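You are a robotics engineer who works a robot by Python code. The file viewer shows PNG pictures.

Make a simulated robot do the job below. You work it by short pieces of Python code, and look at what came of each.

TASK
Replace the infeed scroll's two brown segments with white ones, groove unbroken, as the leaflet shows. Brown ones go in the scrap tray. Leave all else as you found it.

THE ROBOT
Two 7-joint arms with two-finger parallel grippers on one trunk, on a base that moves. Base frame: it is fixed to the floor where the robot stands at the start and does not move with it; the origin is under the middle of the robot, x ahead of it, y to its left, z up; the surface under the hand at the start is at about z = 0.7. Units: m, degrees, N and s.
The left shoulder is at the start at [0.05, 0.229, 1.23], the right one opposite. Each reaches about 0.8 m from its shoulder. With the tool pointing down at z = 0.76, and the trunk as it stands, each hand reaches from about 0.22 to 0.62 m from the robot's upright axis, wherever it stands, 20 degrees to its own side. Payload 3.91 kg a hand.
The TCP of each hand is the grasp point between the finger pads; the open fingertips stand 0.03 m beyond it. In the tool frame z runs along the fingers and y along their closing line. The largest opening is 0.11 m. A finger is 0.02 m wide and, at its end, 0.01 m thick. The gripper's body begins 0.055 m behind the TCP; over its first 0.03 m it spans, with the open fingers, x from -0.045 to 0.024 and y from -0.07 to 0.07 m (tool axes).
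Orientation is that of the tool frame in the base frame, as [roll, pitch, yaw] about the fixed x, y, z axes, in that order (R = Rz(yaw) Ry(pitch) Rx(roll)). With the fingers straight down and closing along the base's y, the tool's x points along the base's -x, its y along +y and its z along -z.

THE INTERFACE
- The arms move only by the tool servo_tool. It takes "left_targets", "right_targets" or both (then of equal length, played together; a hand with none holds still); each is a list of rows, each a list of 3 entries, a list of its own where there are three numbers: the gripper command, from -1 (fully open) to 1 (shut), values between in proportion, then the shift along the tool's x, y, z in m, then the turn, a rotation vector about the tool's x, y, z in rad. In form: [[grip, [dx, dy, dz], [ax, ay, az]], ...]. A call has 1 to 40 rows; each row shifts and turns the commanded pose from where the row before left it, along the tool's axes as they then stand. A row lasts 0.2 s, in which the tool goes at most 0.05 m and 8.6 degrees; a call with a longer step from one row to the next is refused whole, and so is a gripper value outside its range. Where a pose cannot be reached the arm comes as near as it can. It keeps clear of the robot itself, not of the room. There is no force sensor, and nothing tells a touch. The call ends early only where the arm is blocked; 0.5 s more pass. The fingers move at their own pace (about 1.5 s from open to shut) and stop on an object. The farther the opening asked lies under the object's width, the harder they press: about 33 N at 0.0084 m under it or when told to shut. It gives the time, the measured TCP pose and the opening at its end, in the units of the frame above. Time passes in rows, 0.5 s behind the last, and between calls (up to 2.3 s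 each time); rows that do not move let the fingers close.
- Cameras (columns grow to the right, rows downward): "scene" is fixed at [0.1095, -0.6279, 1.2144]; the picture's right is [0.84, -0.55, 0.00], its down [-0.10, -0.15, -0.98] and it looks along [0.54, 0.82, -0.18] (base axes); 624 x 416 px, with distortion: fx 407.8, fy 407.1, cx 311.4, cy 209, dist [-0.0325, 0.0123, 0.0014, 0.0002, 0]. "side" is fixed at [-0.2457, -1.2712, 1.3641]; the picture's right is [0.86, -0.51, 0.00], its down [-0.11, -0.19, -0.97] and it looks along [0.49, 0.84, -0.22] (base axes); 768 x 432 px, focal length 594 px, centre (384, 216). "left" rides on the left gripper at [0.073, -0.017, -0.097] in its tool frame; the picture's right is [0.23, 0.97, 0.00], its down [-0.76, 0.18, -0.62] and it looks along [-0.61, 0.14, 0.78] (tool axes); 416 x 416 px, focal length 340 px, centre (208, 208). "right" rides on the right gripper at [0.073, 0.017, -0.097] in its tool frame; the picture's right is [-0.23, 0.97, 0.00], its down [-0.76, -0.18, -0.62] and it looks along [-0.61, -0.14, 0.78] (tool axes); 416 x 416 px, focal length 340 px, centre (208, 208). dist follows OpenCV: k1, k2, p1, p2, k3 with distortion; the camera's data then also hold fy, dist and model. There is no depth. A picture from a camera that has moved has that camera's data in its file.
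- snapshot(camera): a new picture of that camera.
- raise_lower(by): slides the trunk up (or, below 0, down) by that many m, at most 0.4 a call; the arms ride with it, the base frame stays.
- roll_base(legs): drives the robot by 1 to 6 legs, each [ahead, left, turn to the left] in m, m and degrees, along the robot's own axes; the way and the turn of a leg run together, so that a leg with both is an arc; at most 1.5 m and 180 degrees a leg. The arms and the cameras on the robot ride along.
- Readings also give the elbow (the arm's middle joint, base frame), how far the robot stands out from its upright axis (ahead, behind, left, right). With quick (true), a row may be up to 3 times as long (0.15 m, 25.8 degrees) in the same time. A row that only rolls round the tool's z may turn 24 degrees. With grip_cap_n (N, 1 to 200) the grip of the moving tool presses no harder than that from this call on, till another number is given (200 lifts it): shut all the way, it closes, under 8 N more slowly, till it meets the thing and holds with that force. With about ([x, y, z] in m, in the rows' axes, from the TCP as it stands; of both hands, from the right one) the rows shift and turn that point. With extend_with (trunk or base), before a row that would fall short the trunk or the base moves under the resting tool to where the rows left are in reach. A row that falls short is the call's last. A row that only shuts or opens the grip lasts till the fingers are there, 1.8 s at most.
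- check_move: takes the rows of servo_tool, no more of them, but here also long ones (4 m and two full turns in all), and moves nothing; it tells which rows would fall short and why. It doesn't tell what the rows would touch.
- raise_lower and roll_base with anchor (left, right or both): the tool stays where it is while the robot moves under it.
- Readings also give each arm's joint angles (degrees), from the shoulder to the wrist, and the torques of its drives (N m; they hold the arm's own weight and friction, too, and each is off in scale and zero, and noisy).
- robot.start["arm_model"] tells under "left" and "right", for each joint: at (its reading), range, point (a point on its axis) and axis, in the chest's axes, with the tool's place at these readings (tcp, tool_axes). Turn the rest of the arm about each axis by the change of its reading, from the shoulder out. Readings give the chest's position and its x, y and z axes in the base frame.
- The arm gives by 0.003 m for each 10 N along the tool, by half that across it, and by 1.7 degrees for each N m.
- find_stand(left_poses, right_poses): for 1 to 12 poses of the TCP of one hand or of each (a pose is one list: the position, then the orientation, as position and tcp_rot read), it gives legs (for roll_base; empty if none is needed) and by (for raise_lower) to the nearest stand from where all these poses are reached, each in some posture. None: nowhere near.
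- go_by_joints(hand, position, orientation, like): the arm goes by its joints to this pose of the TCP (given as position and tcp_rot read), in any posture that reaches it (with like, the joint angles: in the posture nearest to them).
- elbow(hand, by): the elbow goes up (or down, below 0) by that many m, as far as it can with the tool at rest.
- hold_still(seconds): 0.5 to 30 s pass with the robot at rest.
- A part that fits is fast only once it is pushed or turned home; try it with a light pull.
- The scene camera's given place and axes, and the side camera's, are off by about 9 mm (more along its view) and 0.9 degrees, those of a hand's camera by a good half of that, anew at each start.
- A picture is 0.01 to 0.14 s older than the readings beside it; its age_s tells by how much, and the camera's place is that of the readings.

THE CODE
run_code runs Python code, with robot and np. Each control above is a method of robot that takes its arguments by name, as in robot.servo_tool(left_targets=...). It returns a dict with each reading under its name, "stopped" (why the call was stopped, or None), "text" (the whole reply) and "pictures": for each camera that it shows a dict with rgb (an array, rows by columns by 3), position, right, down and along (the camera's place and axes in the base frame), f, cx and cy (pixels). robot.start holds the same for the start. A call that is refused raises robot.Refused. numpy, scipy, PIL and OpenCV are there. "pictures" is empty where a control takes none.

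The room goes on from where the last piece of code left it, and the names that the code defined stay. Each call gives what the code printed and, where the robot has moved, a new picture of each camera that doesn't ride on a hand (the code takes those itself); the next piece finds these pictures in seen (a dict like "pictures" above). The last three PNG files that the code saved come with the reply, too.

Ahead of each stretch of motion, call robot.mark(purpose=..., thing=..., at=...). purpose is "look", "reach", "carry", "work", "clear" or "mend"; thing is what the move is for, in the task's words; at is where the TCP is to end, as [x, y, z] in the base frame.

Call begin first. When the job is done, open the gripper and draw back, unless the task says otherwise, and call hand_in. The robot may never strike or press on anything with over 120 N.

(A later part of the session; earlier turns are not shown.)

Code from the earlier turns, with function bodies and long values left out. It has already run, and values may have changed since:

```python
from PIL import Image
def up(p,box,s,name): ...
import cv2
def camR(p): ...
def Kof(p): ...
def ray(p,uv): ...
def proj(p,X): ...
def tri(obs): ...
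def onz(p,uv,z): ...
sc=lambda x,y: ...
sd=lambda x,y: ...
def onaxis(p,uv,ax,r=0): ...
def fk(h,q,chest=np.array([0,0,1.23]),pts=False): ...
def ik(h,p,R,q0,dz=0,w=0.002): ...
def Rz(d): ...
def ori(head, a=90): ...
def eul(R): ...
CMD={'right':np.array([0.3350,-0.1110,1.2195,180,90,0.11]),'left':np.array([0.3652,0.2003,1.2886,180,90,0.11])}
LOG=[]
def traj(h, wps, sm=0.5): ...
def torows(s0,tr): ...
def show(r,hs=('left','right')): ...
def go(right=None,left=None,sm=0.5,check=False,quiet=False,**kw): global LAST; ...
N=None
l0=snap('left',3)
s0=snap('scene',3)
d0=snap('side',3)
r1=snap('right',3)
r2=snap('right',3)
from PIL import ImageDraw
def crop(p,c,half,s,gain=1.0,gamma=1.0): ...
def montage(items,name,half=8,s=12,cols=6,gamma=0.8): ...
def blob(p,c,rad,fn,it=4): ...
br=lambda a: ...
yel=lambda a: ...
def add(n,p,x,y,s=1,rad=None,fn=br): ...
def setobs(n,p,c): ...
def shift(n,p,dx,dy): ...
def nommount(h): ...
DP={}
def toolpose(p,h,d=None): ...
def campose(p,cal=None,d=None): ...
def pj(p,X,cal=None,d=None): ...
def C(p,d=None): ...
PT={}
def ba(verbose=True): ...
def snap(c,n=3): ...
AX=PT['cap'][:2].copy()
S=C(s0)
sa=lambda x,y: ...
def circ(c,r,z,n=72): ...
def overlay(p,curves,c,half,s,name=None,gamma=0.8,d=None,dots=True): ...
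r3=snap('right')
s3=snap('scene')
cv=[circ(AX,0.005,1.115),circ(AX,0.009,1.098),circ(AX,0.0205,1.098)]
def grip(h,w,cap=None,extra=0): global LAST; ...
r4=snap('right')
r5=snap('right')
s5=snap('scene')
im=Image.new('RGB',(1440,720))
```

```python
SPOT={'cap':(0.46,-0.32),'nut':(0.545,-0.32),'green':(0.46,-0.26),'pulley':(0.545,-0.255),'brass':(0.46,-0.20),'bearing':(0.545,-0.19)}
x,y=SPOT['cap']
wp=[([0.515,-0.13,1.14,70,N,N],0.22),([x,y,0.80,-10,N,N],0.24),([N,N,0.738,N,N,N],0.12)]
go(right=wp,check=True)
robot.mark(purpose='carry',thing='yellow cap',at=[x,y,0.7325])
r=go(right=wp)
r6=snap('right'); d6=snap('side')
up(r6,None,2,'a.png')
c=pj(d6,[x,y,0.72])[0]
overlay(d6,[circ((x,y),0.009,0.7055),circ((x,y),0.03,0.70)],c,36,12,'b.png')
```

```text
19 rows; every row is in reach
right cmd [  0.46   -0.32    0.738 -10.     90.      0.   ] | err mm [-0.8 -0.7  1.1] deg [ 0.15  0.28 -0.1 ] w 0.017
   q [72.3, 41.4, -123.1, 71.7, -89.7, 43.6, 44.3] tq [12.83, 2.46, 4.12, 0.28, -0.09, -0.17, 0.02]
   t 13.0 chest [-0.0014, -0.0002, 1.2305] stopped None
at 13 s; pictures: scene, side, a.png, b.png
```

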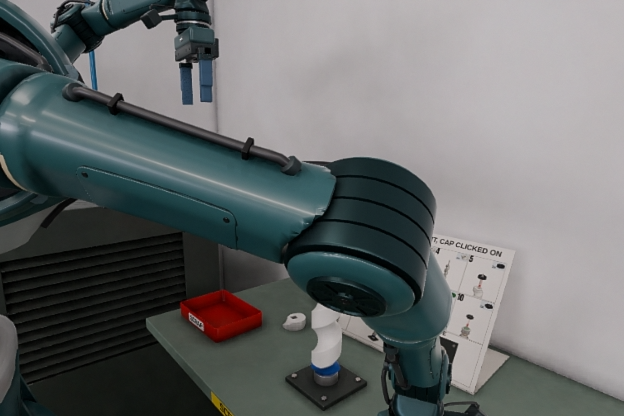

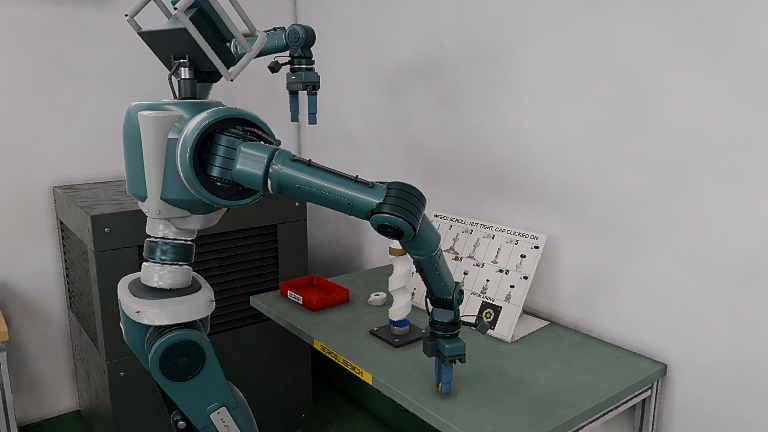

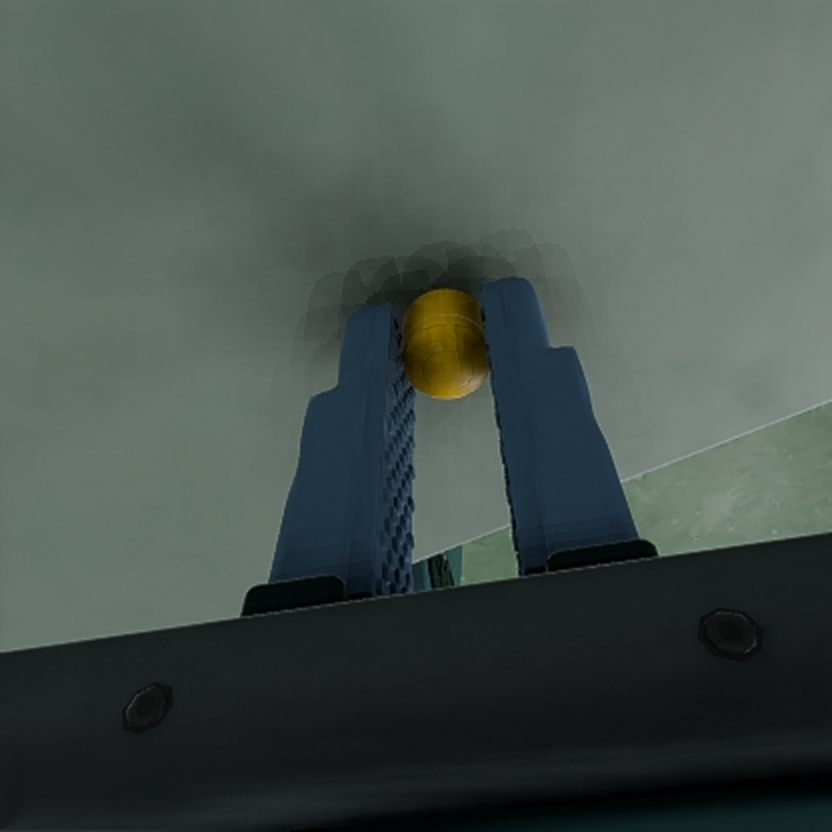

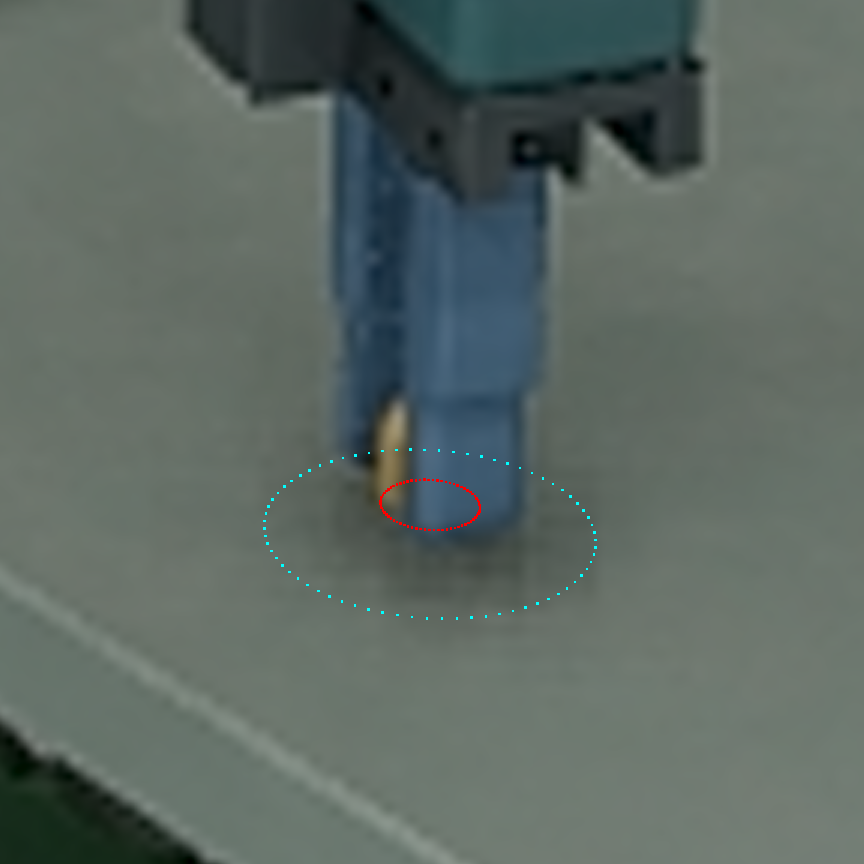

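```python
r=go(right=[([N,N,0.7320,N,N,N],0.015)],sm=0.2)
r7=snap('right')
im=Image.new('RGB',(1440,720)); im.paste(crop(r6,(222,170),45,8,gamma=0.7),(0,0)); im.paste(crop(r7,(222,170),45,8,gamma=0.7),(720,0)); im.save('a.png')
print(fk('right',LOG[-2][1]['right_joint angles'])[0],fk('right',LOG[-1][1]['right_joint angles'])[0])
```

```text
right cmd [  0.46   -0.32    0.732 -10.     90.      0.   ] | err mm [-1.5 -0.7  1.2] deg [ 0.13  0.18 -0.1 ] w 0.017
   q [71.3, 40.7, -122.9, 70.4, -89.4, 43.1, 43.8] tq [12.37, 1.76, 4.08, -0.38, -0.04, -0.09, -0.02]
   t 14.0 chest [-0.0014, -0.0001, 1.2305] stopped None
[ 0.4597 -0.3207  0.7379] [ 0.4595 -0.32    0.7314]
at 14 s; pictures: scene, side, a.png
```

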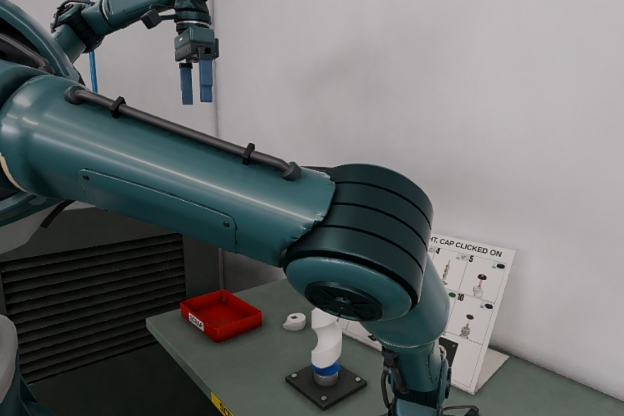

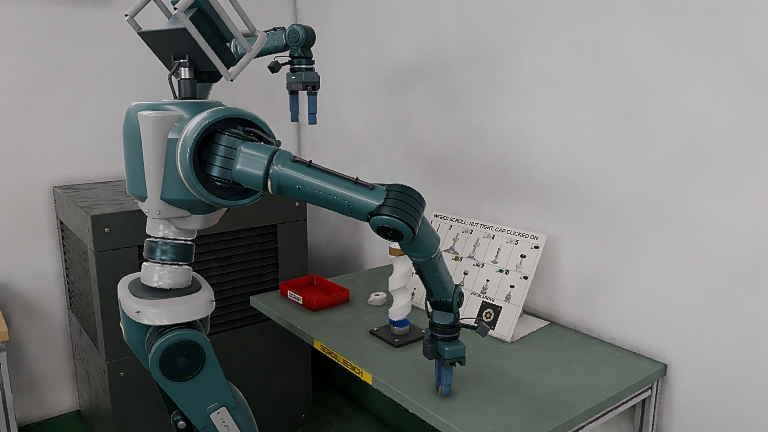

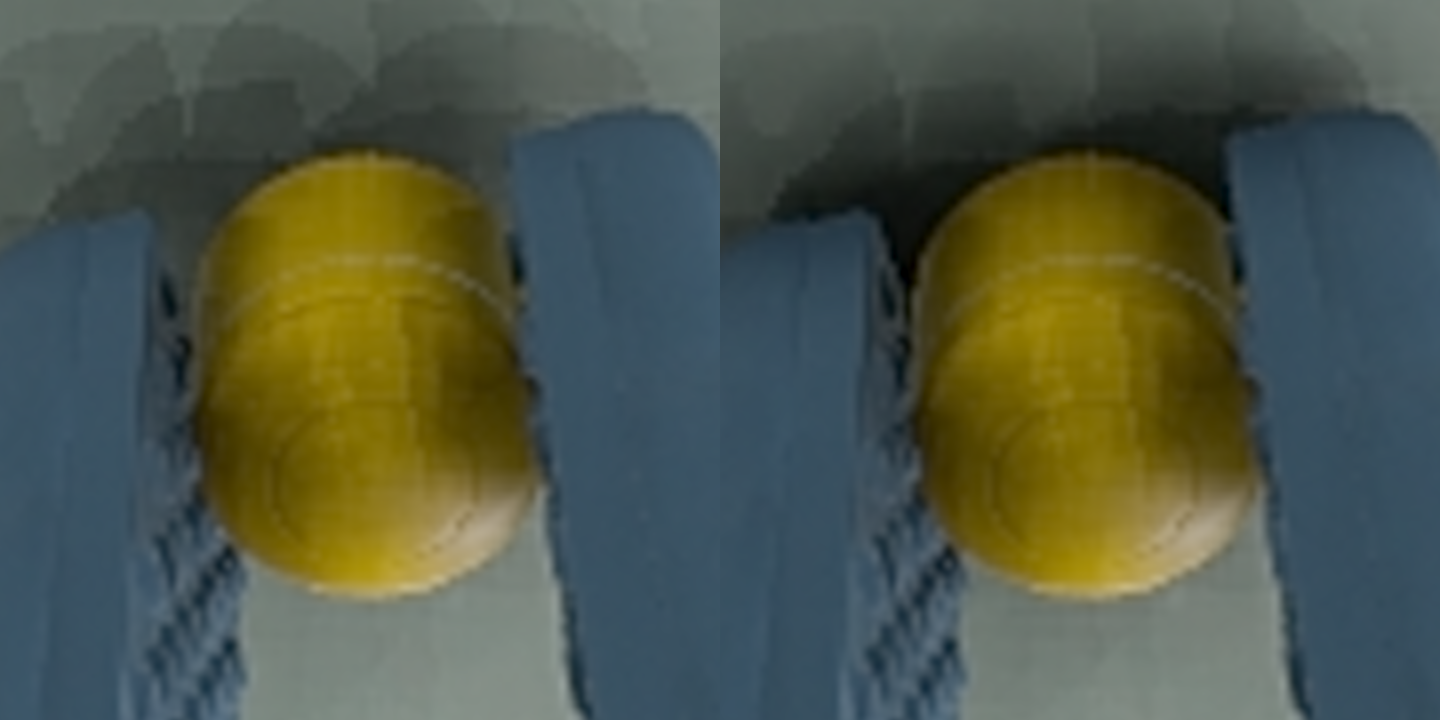

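```python
robot.mark(purpose='clear',thing='yellow cap',at=[x,y,0.7320])
grip('right',0.04)
r8=snap('right')
im=Image.new('RGB',(1440,720)); im.paste(crop(r7,(222,170),45,8,gamma=0.7),(0,0)); im.paste(crop(r8,(222,170),45,8,gamma=0.7),(720,0)); im.save('a.png')
def rectify(p,c,z,half=0.035,n=700,d=None,gamma=0.7,gain=1.0):
    # plan view of the plane z: image right = +x, image up = +y
    g=(np.arange(n)+0.5)/n*2*half-half; X,Y=np.meshgrid(c[0]+g,c[1]-g)
    uv=pj(p,np.c_[X.ravel(),Y.ravel(),np.full(n*n,z)],None,d).astype(np.float32)-0.5
    o=cv2.remap(np.asarray(p['rgb'],np.float32),uv[:,0].reshape(n,n),uv[:,1].reshape(n,n),cv2.INTER_CUBIC)
    im=Image.fromarray((255*np.clip(o*gain/255,0,1)**gamma).astype('uint8')); dr=ImageDraw.Draw(im)
    dr.line([n/2-8,n/2,n/2+8,n/2],fill=(255,0,0)); dr.line([n/2,n/2-8,n/2,n/2+8],fill=(255,0,0))
    return im
def side_by_side(ims,name):
    im=Image.new('RGB',(sum(i.width for i in ims),max(i.height for i in ims))); k=0
    for i in ims: im.paste(i,(k,0)); k+=i.width
    im.save(name)
side_by_side([rectify(r5,AX,1.098,gamma=0.5),rectify(r2,AX,1.098,gamma=0.5)],'b.png')
```

```text
right cmd [  0.46   -0.32    0.732 -10.     90.      0.04 ] | err mm [-1.6 -0.6  1. ] deg [-0.13 -0.18 -0.  ] w 0.0398
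   q [71.4, 40.7, -123.1, 70.7, -90.0, 42.8, 44.3] tq [12.06, 2.01, 4.16, -0.38, 0.07, -0.06, -0.04]
   t 14.8 chest [-0.0014, -0.0001, 1.2305] stopped None
at 15 s; pictures: scene, side, a.png, b.png
```

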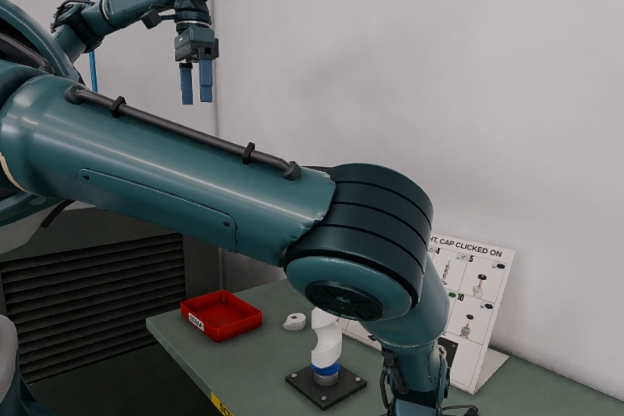

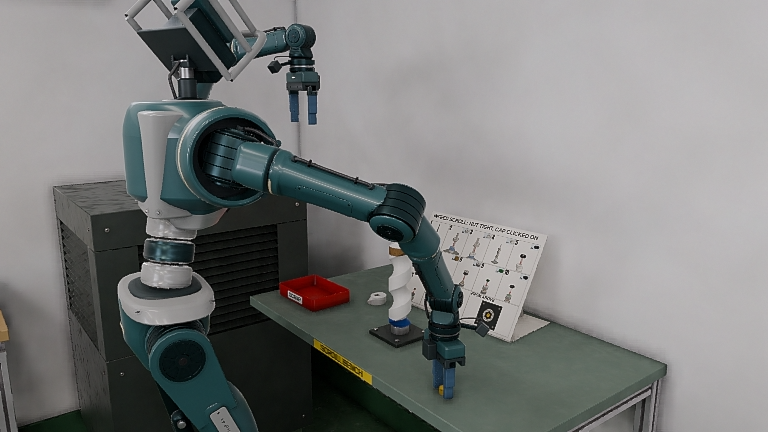

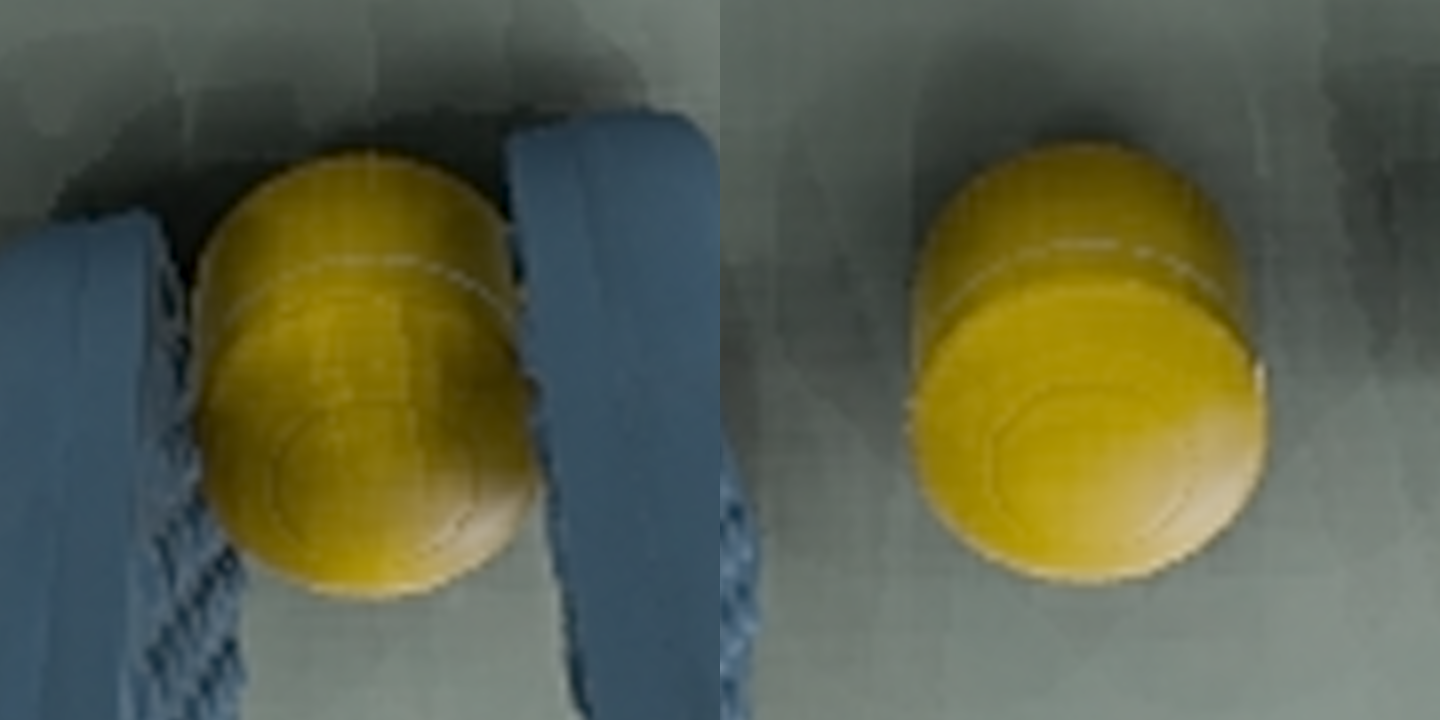

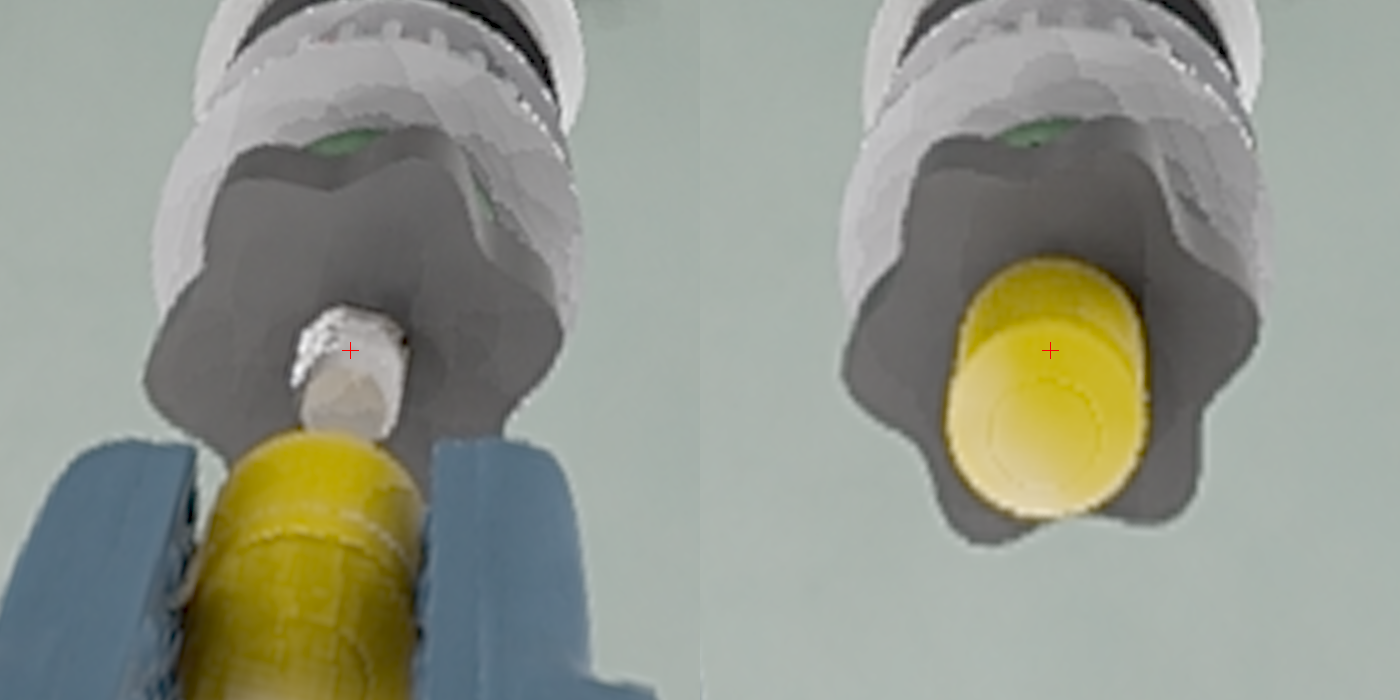

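```python
wp=[([N,N,0.80,N,N,0.05],0.15),([0.515,-0.14,1.15,-95,N,0.058],0.24),([AX[0],AX[1],1.165,-112,N,N],0.2)]
rr=go(right=wp,check=True)
if 'every row' in rr['text']:
    robot.mark(purpose='reach',thing='star nut',at=[AX[0],AX[1],1.1155])
    r=go(right=wp)
    print([l for l in r['text'].split('\n') if 'allow' in l])
    r9=snap('right'); s9=snap('scene')
    side_by_side([rectify(r9,AX,1.098,gamma=0.6),rectify(r9,AX,1.110,half=0.015,gamma=0.9)],'b.png'); up(r9,None,2,'a.png')
```

```text
20 rows; every row is in reach
right cmd [   0.5388   -0.0132    1.165  -112.       90.        0.058 ] | err mm [-0.5 -0.1  0.4] deg [-0.04  0.45  0.1 ] w 0.0576
   q [114.0, 4.6, -108.1, 59.5, -61.3, 89.5, 162.9] tq [15.65, 2.64, 4.94, -2.21, 0.0, -0.14, -0.07]
   t 19.2 chest [-0.0007, 0.0004, 1.2295] stopped None
["right joints allow a turn about the tool's z of: [10.0, -340.0]"]
at 19 s; pictures: scene, side, b.png, a.png
```

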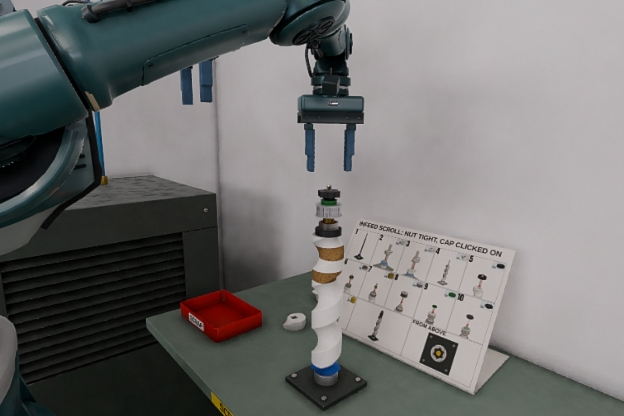

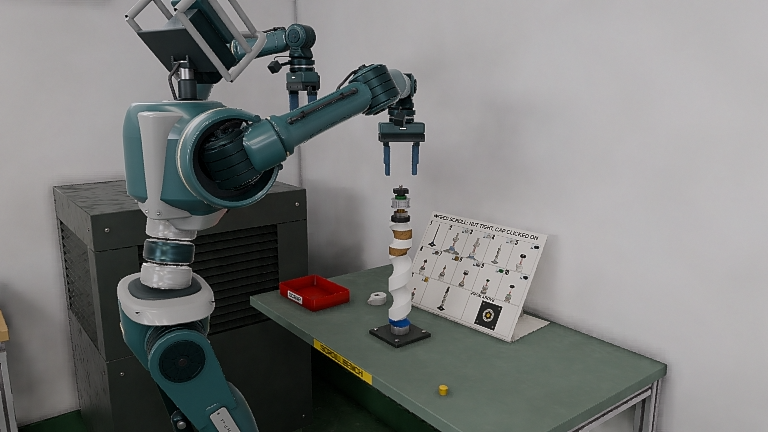

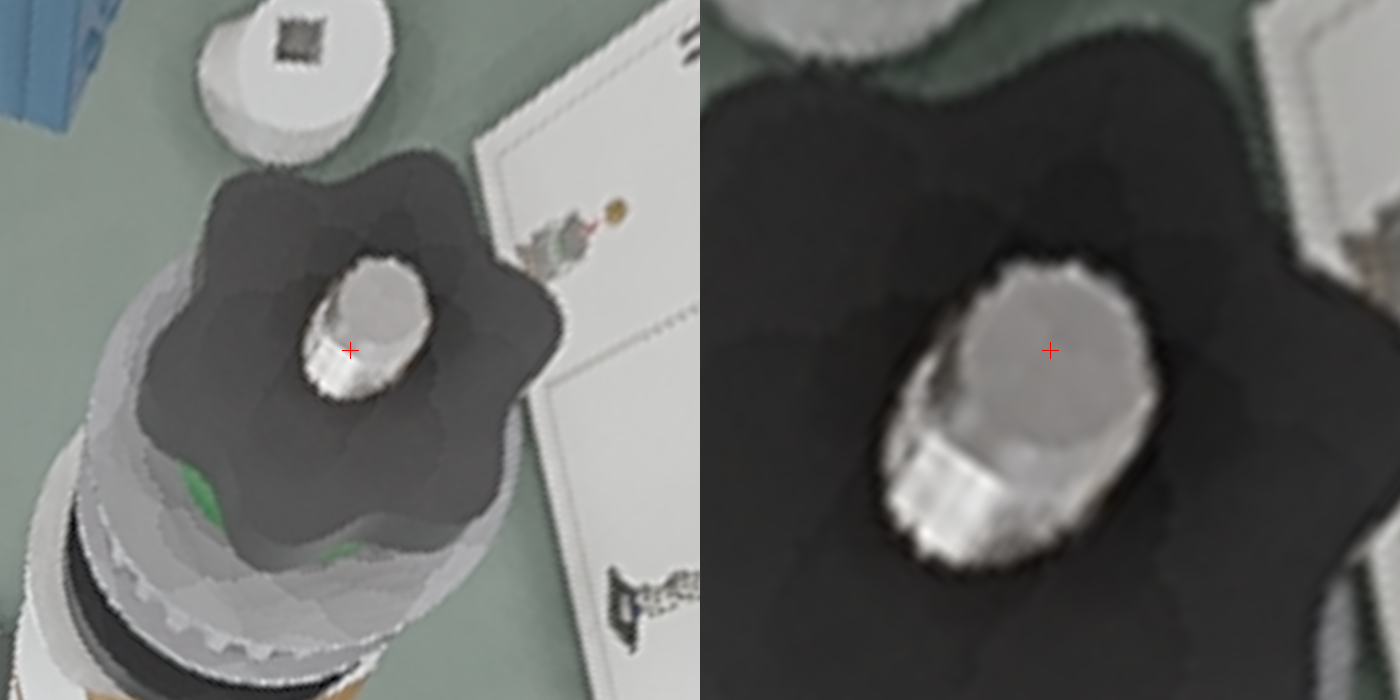

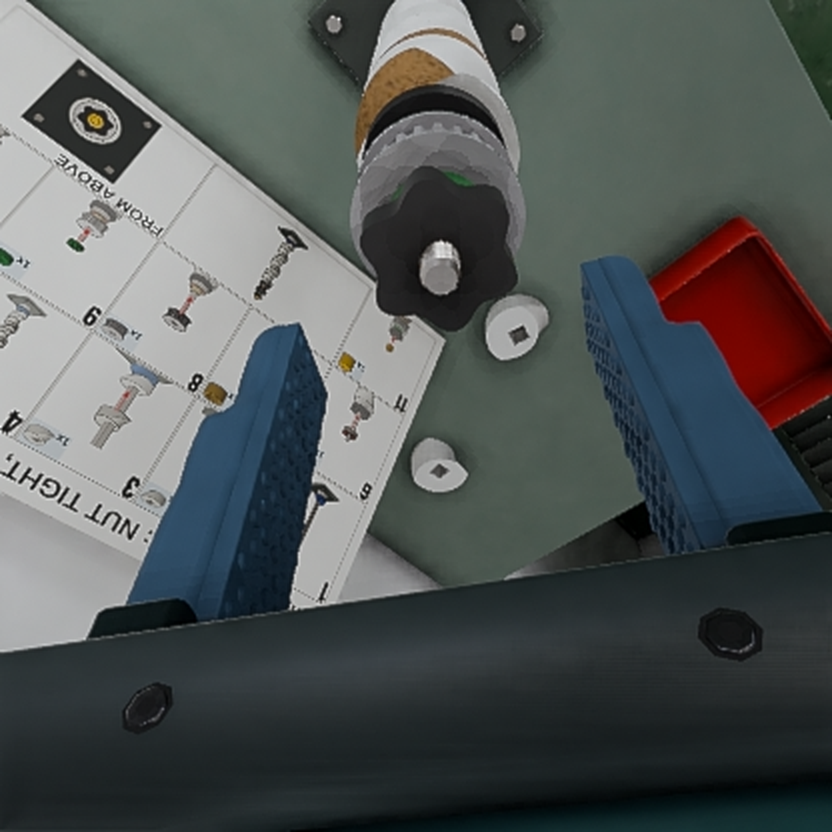

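```python
r=go(right=[([N,N,1.1155,N,N,0.052],0.08)],sm=0.4)
robot.mark(purpose='work',thing='star nut',at=[AX[0],AX[1],1.116])
grip('right',0.0)
ra=snap('right'); sa_=snap('scene')
r=go(right=[([N,N,1.116,-52,N,N],0.08,45)],sm=0.4)
rb=snap('right'); sb=snap('scene')
side_by_side([rectify(ra,AX,1.098,gamma=0.6),rectify(rb,AX,1.098,gamma=0.6)],'a.png')
side_by_side([crop(sa_,(329,225),55,6),crop(sb,(329,225),55,6)],'b.png')
```

```text
right cmd [   0.5388   -0.0132    1.1155 -112.       90.        0.052 ] | err mm [-1.2  0.1 -0.6] deg [-0.04  0.45  0.1 ] w 0.0521
   q [110.0, 5.6, -110.1, 63.2, -63.8, 84.0, 164.5] tq [15.35, 1.97, 5.04, -1.87, -0.03, -0.06, -0.06]
   t 20.7 chest [-0.0007, 0.0003, 1.2295] stopped None
right cmd [   0.5388   -0.0132    1.1155 -112.       90.        0.    ] | err mm [-0.8  0.2  0.3] deg [0.  0.  0.2] w 0.04
   q [110.1, 5.8, -110.1, 63.8, -64.0, 83.6, 164.8] tq [15.17, 1.98, 5.33, -1.85, 0.01, -0.24, 0.03]
   t 21.6 chest [-0.0007, 0.0003, 1.2295] stopped None
right cmd [  0.5388  -0.0132   1.116  -52.      90.       0.    ] | err mm [-0.5  0.2  0.1] deg [0.16 0.12 0.3 ] w 0.04
   q [107.1, 6.5, -105.3, 63.6, -68.6, 86.2, 105.7] tq [16.76, 3.07, 5.5, -3.12, -0.63, -0.16, -0.08]
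   t 23.7 chest [-0.0001, 0.0013, 1.232] stopped None
at 24 s; pictures: scene, side, a.png, b.png
```

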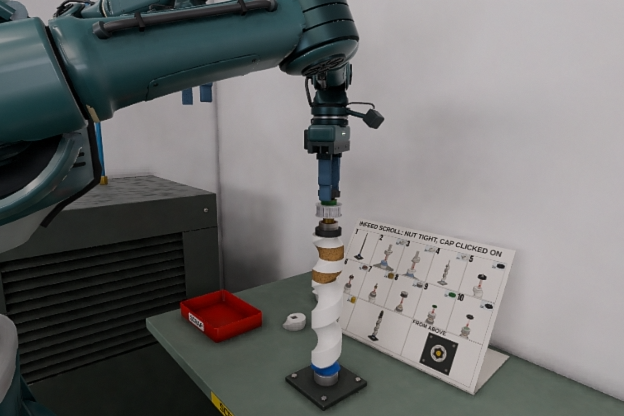

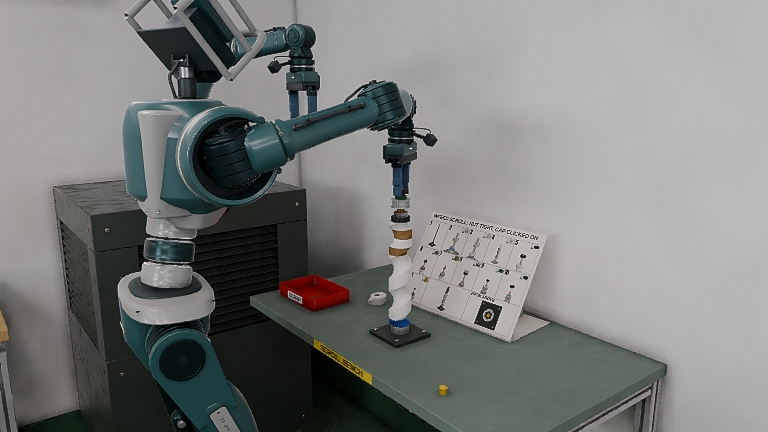

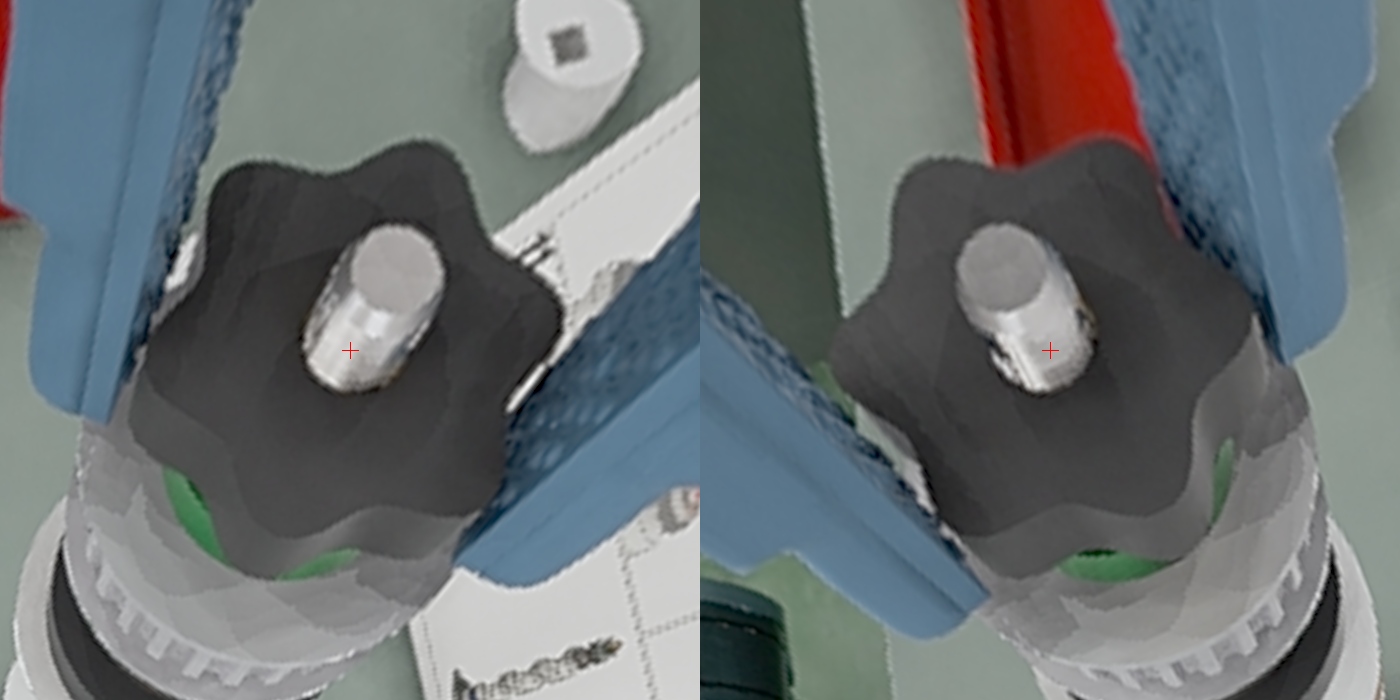

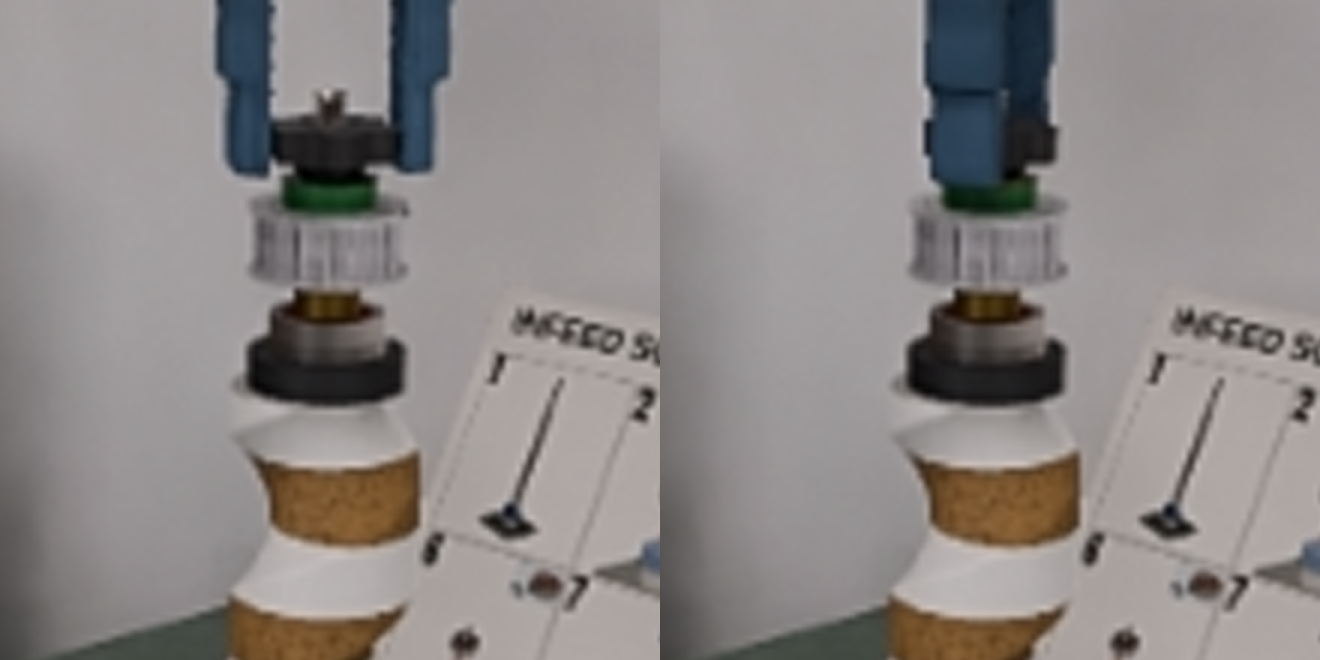

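```python
robot.mark(purpose='work',thing='star nut',at=[AX[0],AX[1],1.1175])
r=go(right=[([N,N,1.1175,188,N,N],0.08,95)],sm=0.4)
rc=snap('right'); sc_=snap('scene')
side_by_side([crop(ra,(222,175),70,5,gamma=0.6),crop(rc,(222,175),70,5,gamma=0.6)],'a.png')
side_by_side([crop(sa_,(329,198),25,14),crop(sc_,(329,198),25,14)],'b.png')
```

```text
right cmd [  0.5388  -0.0132   1.1175 188.      90.       0.    ] | err mm [-1.1 -0.4 -0.9] deg [ 0.01 -0.1   0.1 ] w 0.04
   q [98.7, 7.9, -90.1, 64.1, -82.7, 94.6, -131.7] tq [17.12, 1.98, 6.33, -1.5, -0.65, -0.17, -0.08]
   t 26.9 chest [0.0, 0.0013, 1.232] stopped None
at 27 s; pictures: scene, side, a.png, b.png
```

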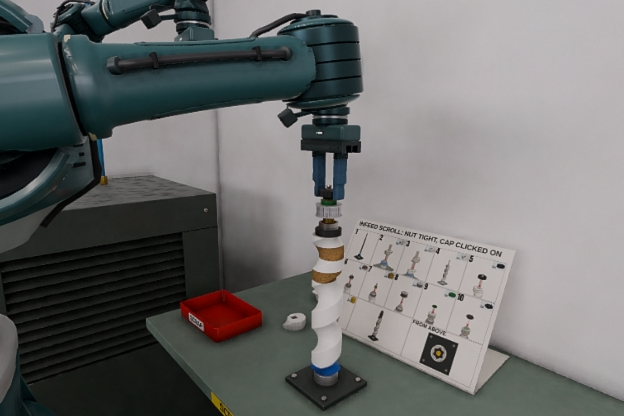

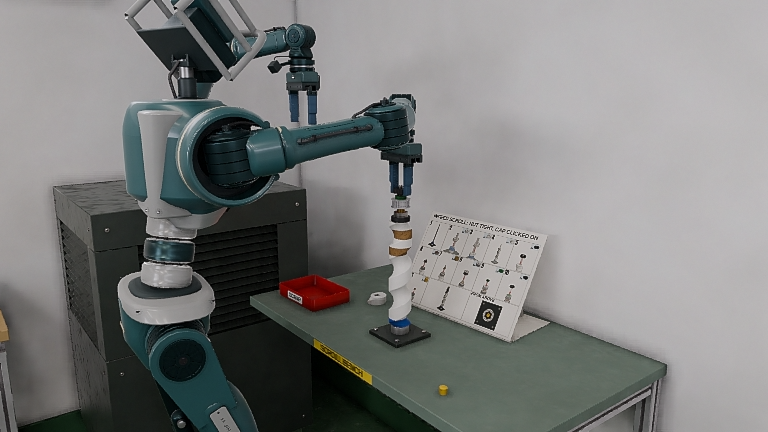

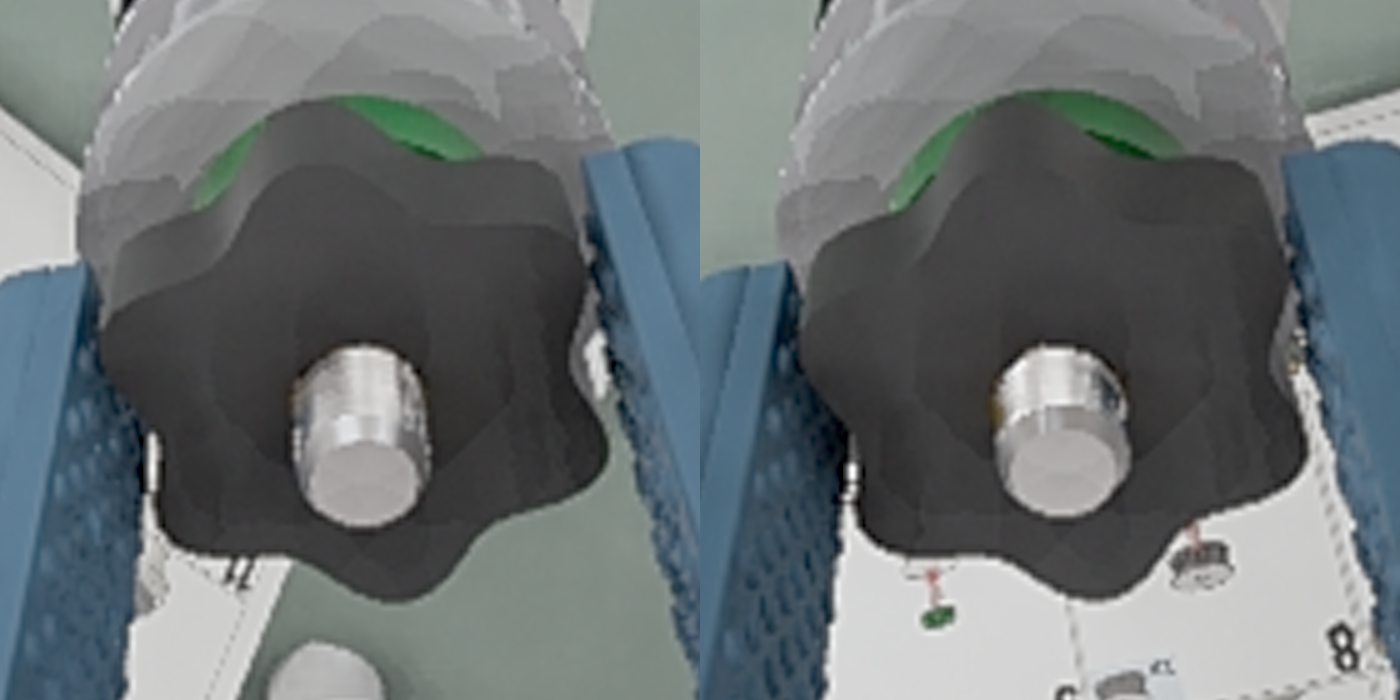

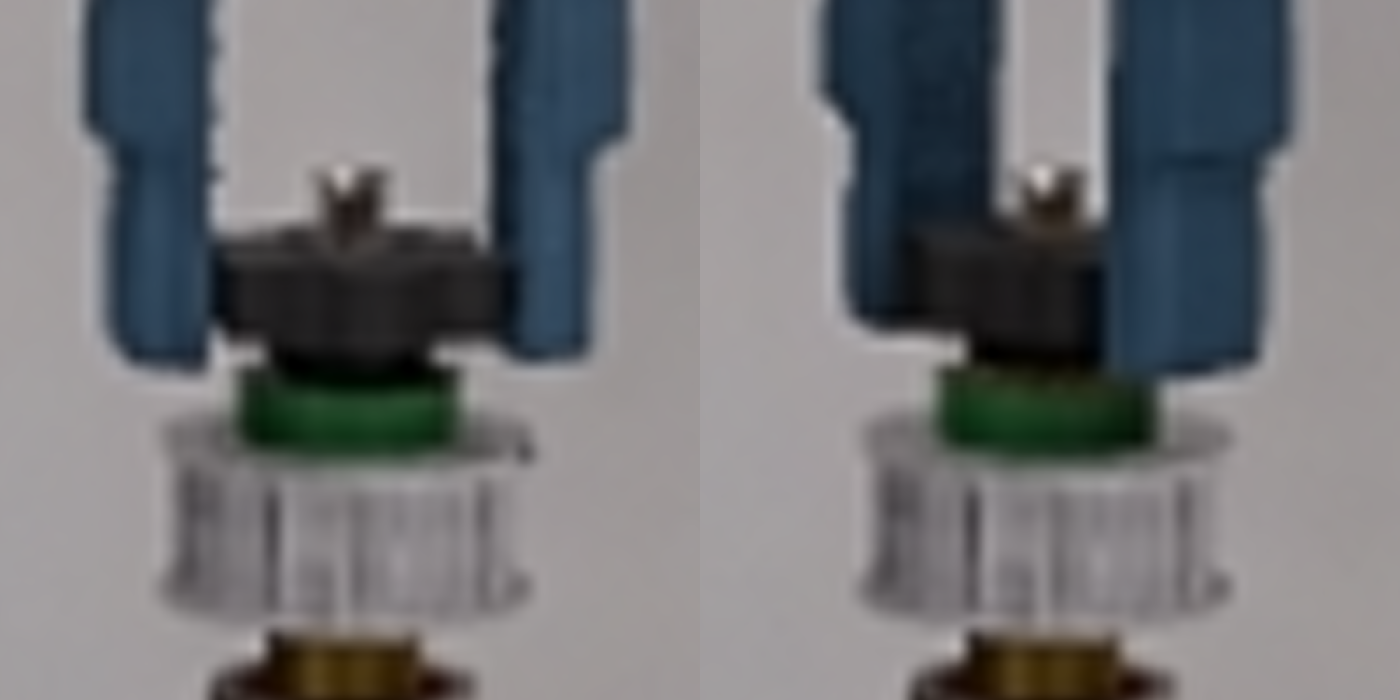

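```python
NUT={'turn':300.}
def unscrew(pre=0.0025,a0=-112,a1=188):
    z0=1.1155+0.0015*NUT['turn']/360; z1=z0+0.0015*(a1-a0)/360+pre
    robot.mark(purpose='work',thing='star nut',at=[AX[0],AX[1],z1])
    grip('right',0.052)
    go(right=[([N,N,z0,a0,N,N],0.08,115)],sm=0.3)
    grip('right',0.0)
    a=snap('right')
    go(right=[([N,N,z1,a1,N,N],0.08,105)],sm=0.4)
    NUT['turn']+=a1-a0
    b=snap('right'); s=snap('scene')
    side_by_side([crop(a,(222,175),70,5,gamma=0.6),crop(b,(222,175),70,5,gamma=0.6)],'a.png')
    side_by_side([crop(sc_,(329,198),25,14),crop(s,(329,198),25,14)],'b.png')
    return a,b,s
u2=unscrew()
```

```text
right cmd [  0.5388  -0.0132   1.1175 188.      90.       0.052 ] | err mm [ 1.  -1.7 -0.6] deg [ 0.23 -0.17  0.2 ] w 0.0519
   q [98.8, 7.9, -90.0, 63.8, -82.7, 94.7, -132.0] tq [15.97, 0.94, 5.47, -0.52, 0.12, -0.06, 0.02]
   t 27.5 chest [0.0001, 0.0012, 1.232] stopped None
right cmd [   0.5388   -0.0132    1.1167 -112.       90.        0.052 ] | err mm [-0.3 -0.4 -0.2] deg [ 0.05 -0.13 -0.3 ] w 0.0519
   q [110.4, 5.8, -110.5, 64.0, -63.8, 83.4, 165.3] tq [15.56, 1.64, 4.78, -1.91, 0.09, -0.13, -0.07]
   t 30.9 chest [-0.0001, 0.0013, 1.229] stopped None
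right cmd [   0.5388   -0.0132    1.1167 -112.       90.        0.    ] | err mm [-0.5 -0.2 -0.1] deg [ 0.09 -0.04 -0.  ] w 0.0398
   q [110.4, 5.8, -110.4, 64.1, -63.8, 83.4, 165.1] tq [15.34, 1.77, 4.96, -2.34, 0.06, -0.05, -0.01]
   t 31.4 chest [-0.0001, 0.0013, 1.229] stopped None
right cmd [  0.5388  -0.0132   1.1205 188.      90.       0.    ] | err mm [-1.3 -0.1 -2.3] deg [-0.03  0.2   0.2 ] w 0.0398
   q [99.4, 7.6, -90.2, 63.5, -82.0, 95.2, -131.9] tq [19.15, 1.83, 7.52, -2.21, -0.55, -0.06, -0.11]
   t 35.2 chest [-0.0003, 0.0003, 1.2287] stopped None
at 35 s; pictures: scene, side, a.png, b.png
```

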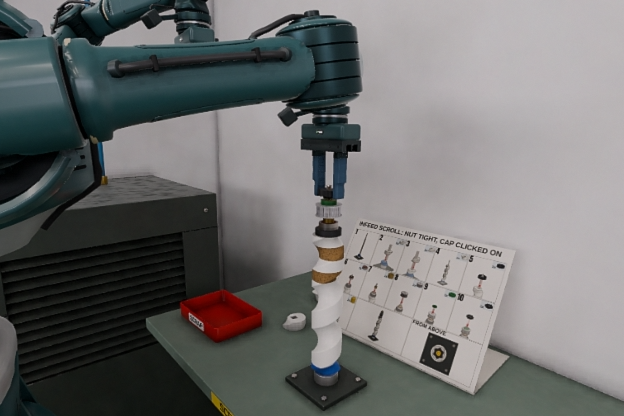

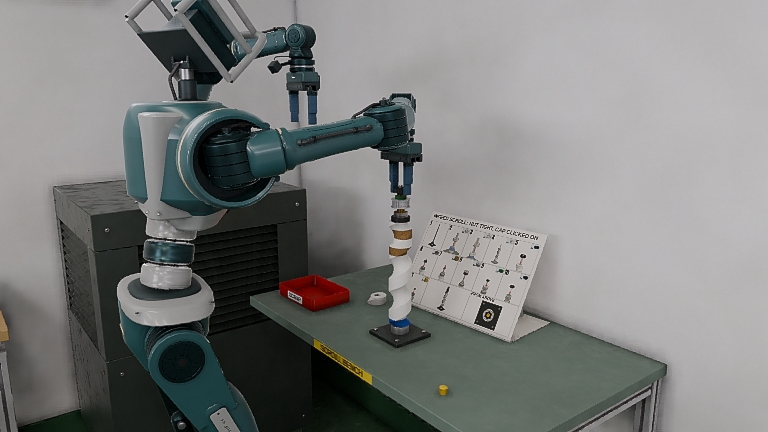

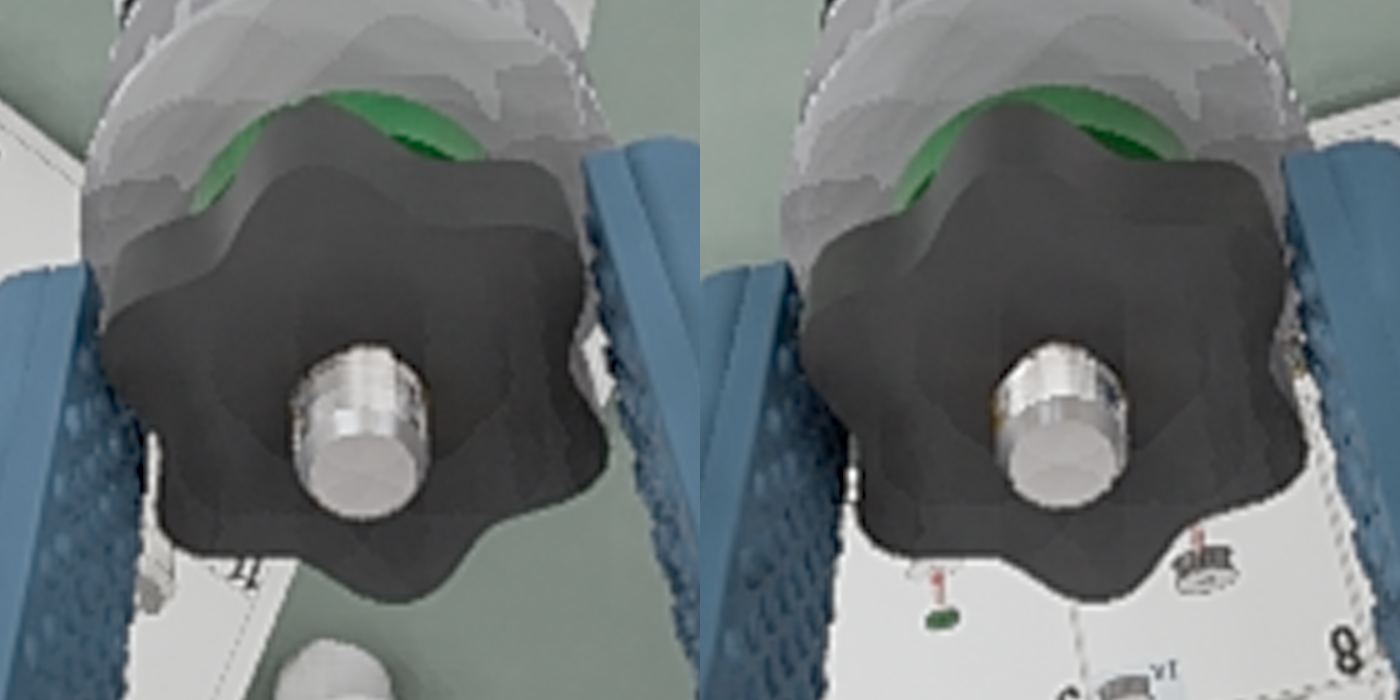

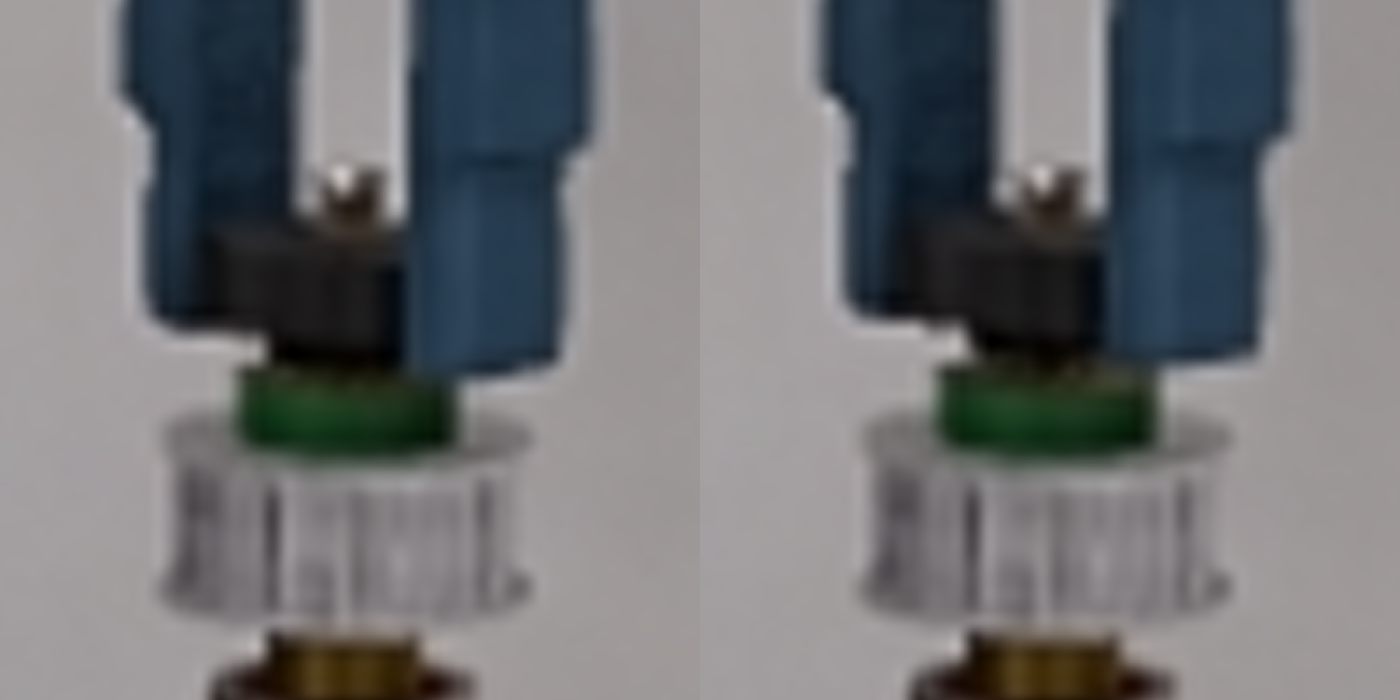

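```python
u3=unscrew()
```

```text
right cmd [  0.5388  -0.0132   1.1205 188.      90.       0.052 ] | err mm [ 0.6 -1.2  1.3] deg [-0.03  0.2   0.3 ] w 0.052
   q [99.6, 7.5, -90.1, 63.0, -81.9, 95.5, -132.4] tq [15.91, 0.71, 5.28, -0.85, 0.08, -0.04, 0.04]
   t 35.7 chest [-0.0005, 0.0001, 1.2288] stopped None
right cmd [   0.5388   -0.0132    1.118  -112.       90.        0.052 ] | err mm [-0.8 -0.4 -0.3] deg [ 0.02 -0.22 -0.1 ] w 0.052
   q [110.4, 5.8, -110.0, 63.9, -64.0, 83.8, 165.2] tq [15.61, 1.51, 4.75, -2.36, 0.07, -0.12, -0.01]
   t 39.1 chest [-0.0009, 0.0009, 1.2301] stopped None
right cmd [   0.5388   -0.0132    1.118  -112.       90.        0.    ] | err mm [-1.  -0.3 -0.3] deg [ 0.11 -0.26 -0.3 ] w 0.0398
   q [110.4, 5.8, -110.0, 63.9, -64.0, 83.8, 165.3] tq [15.34, 1.85, 4.99, -2.33, 0.09, -0.08, -0.02]
   t 40.1 chest [-0.0009, 0.0009, 1.2301] stopped None
right cmd [  0.5388  -0.0132   1.1217 188.      90.       0.    ] | err mm [-1.4 -0.3 -1.8] deg [-0.1  -0.01  0.5 ] w 0.0398
   q [99.1, 7.7, -90.1, 63.7, -82.4, 95.1, -132.1] tq [19.23, 2.48, 8.01, -1.94, -0.61, -0.24, -0.09]
   t 43.9 chest [-0.0013, 0.0, 1.2313] stopped None
at 44 s; pictures: scene, side, a.png, b.png
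```

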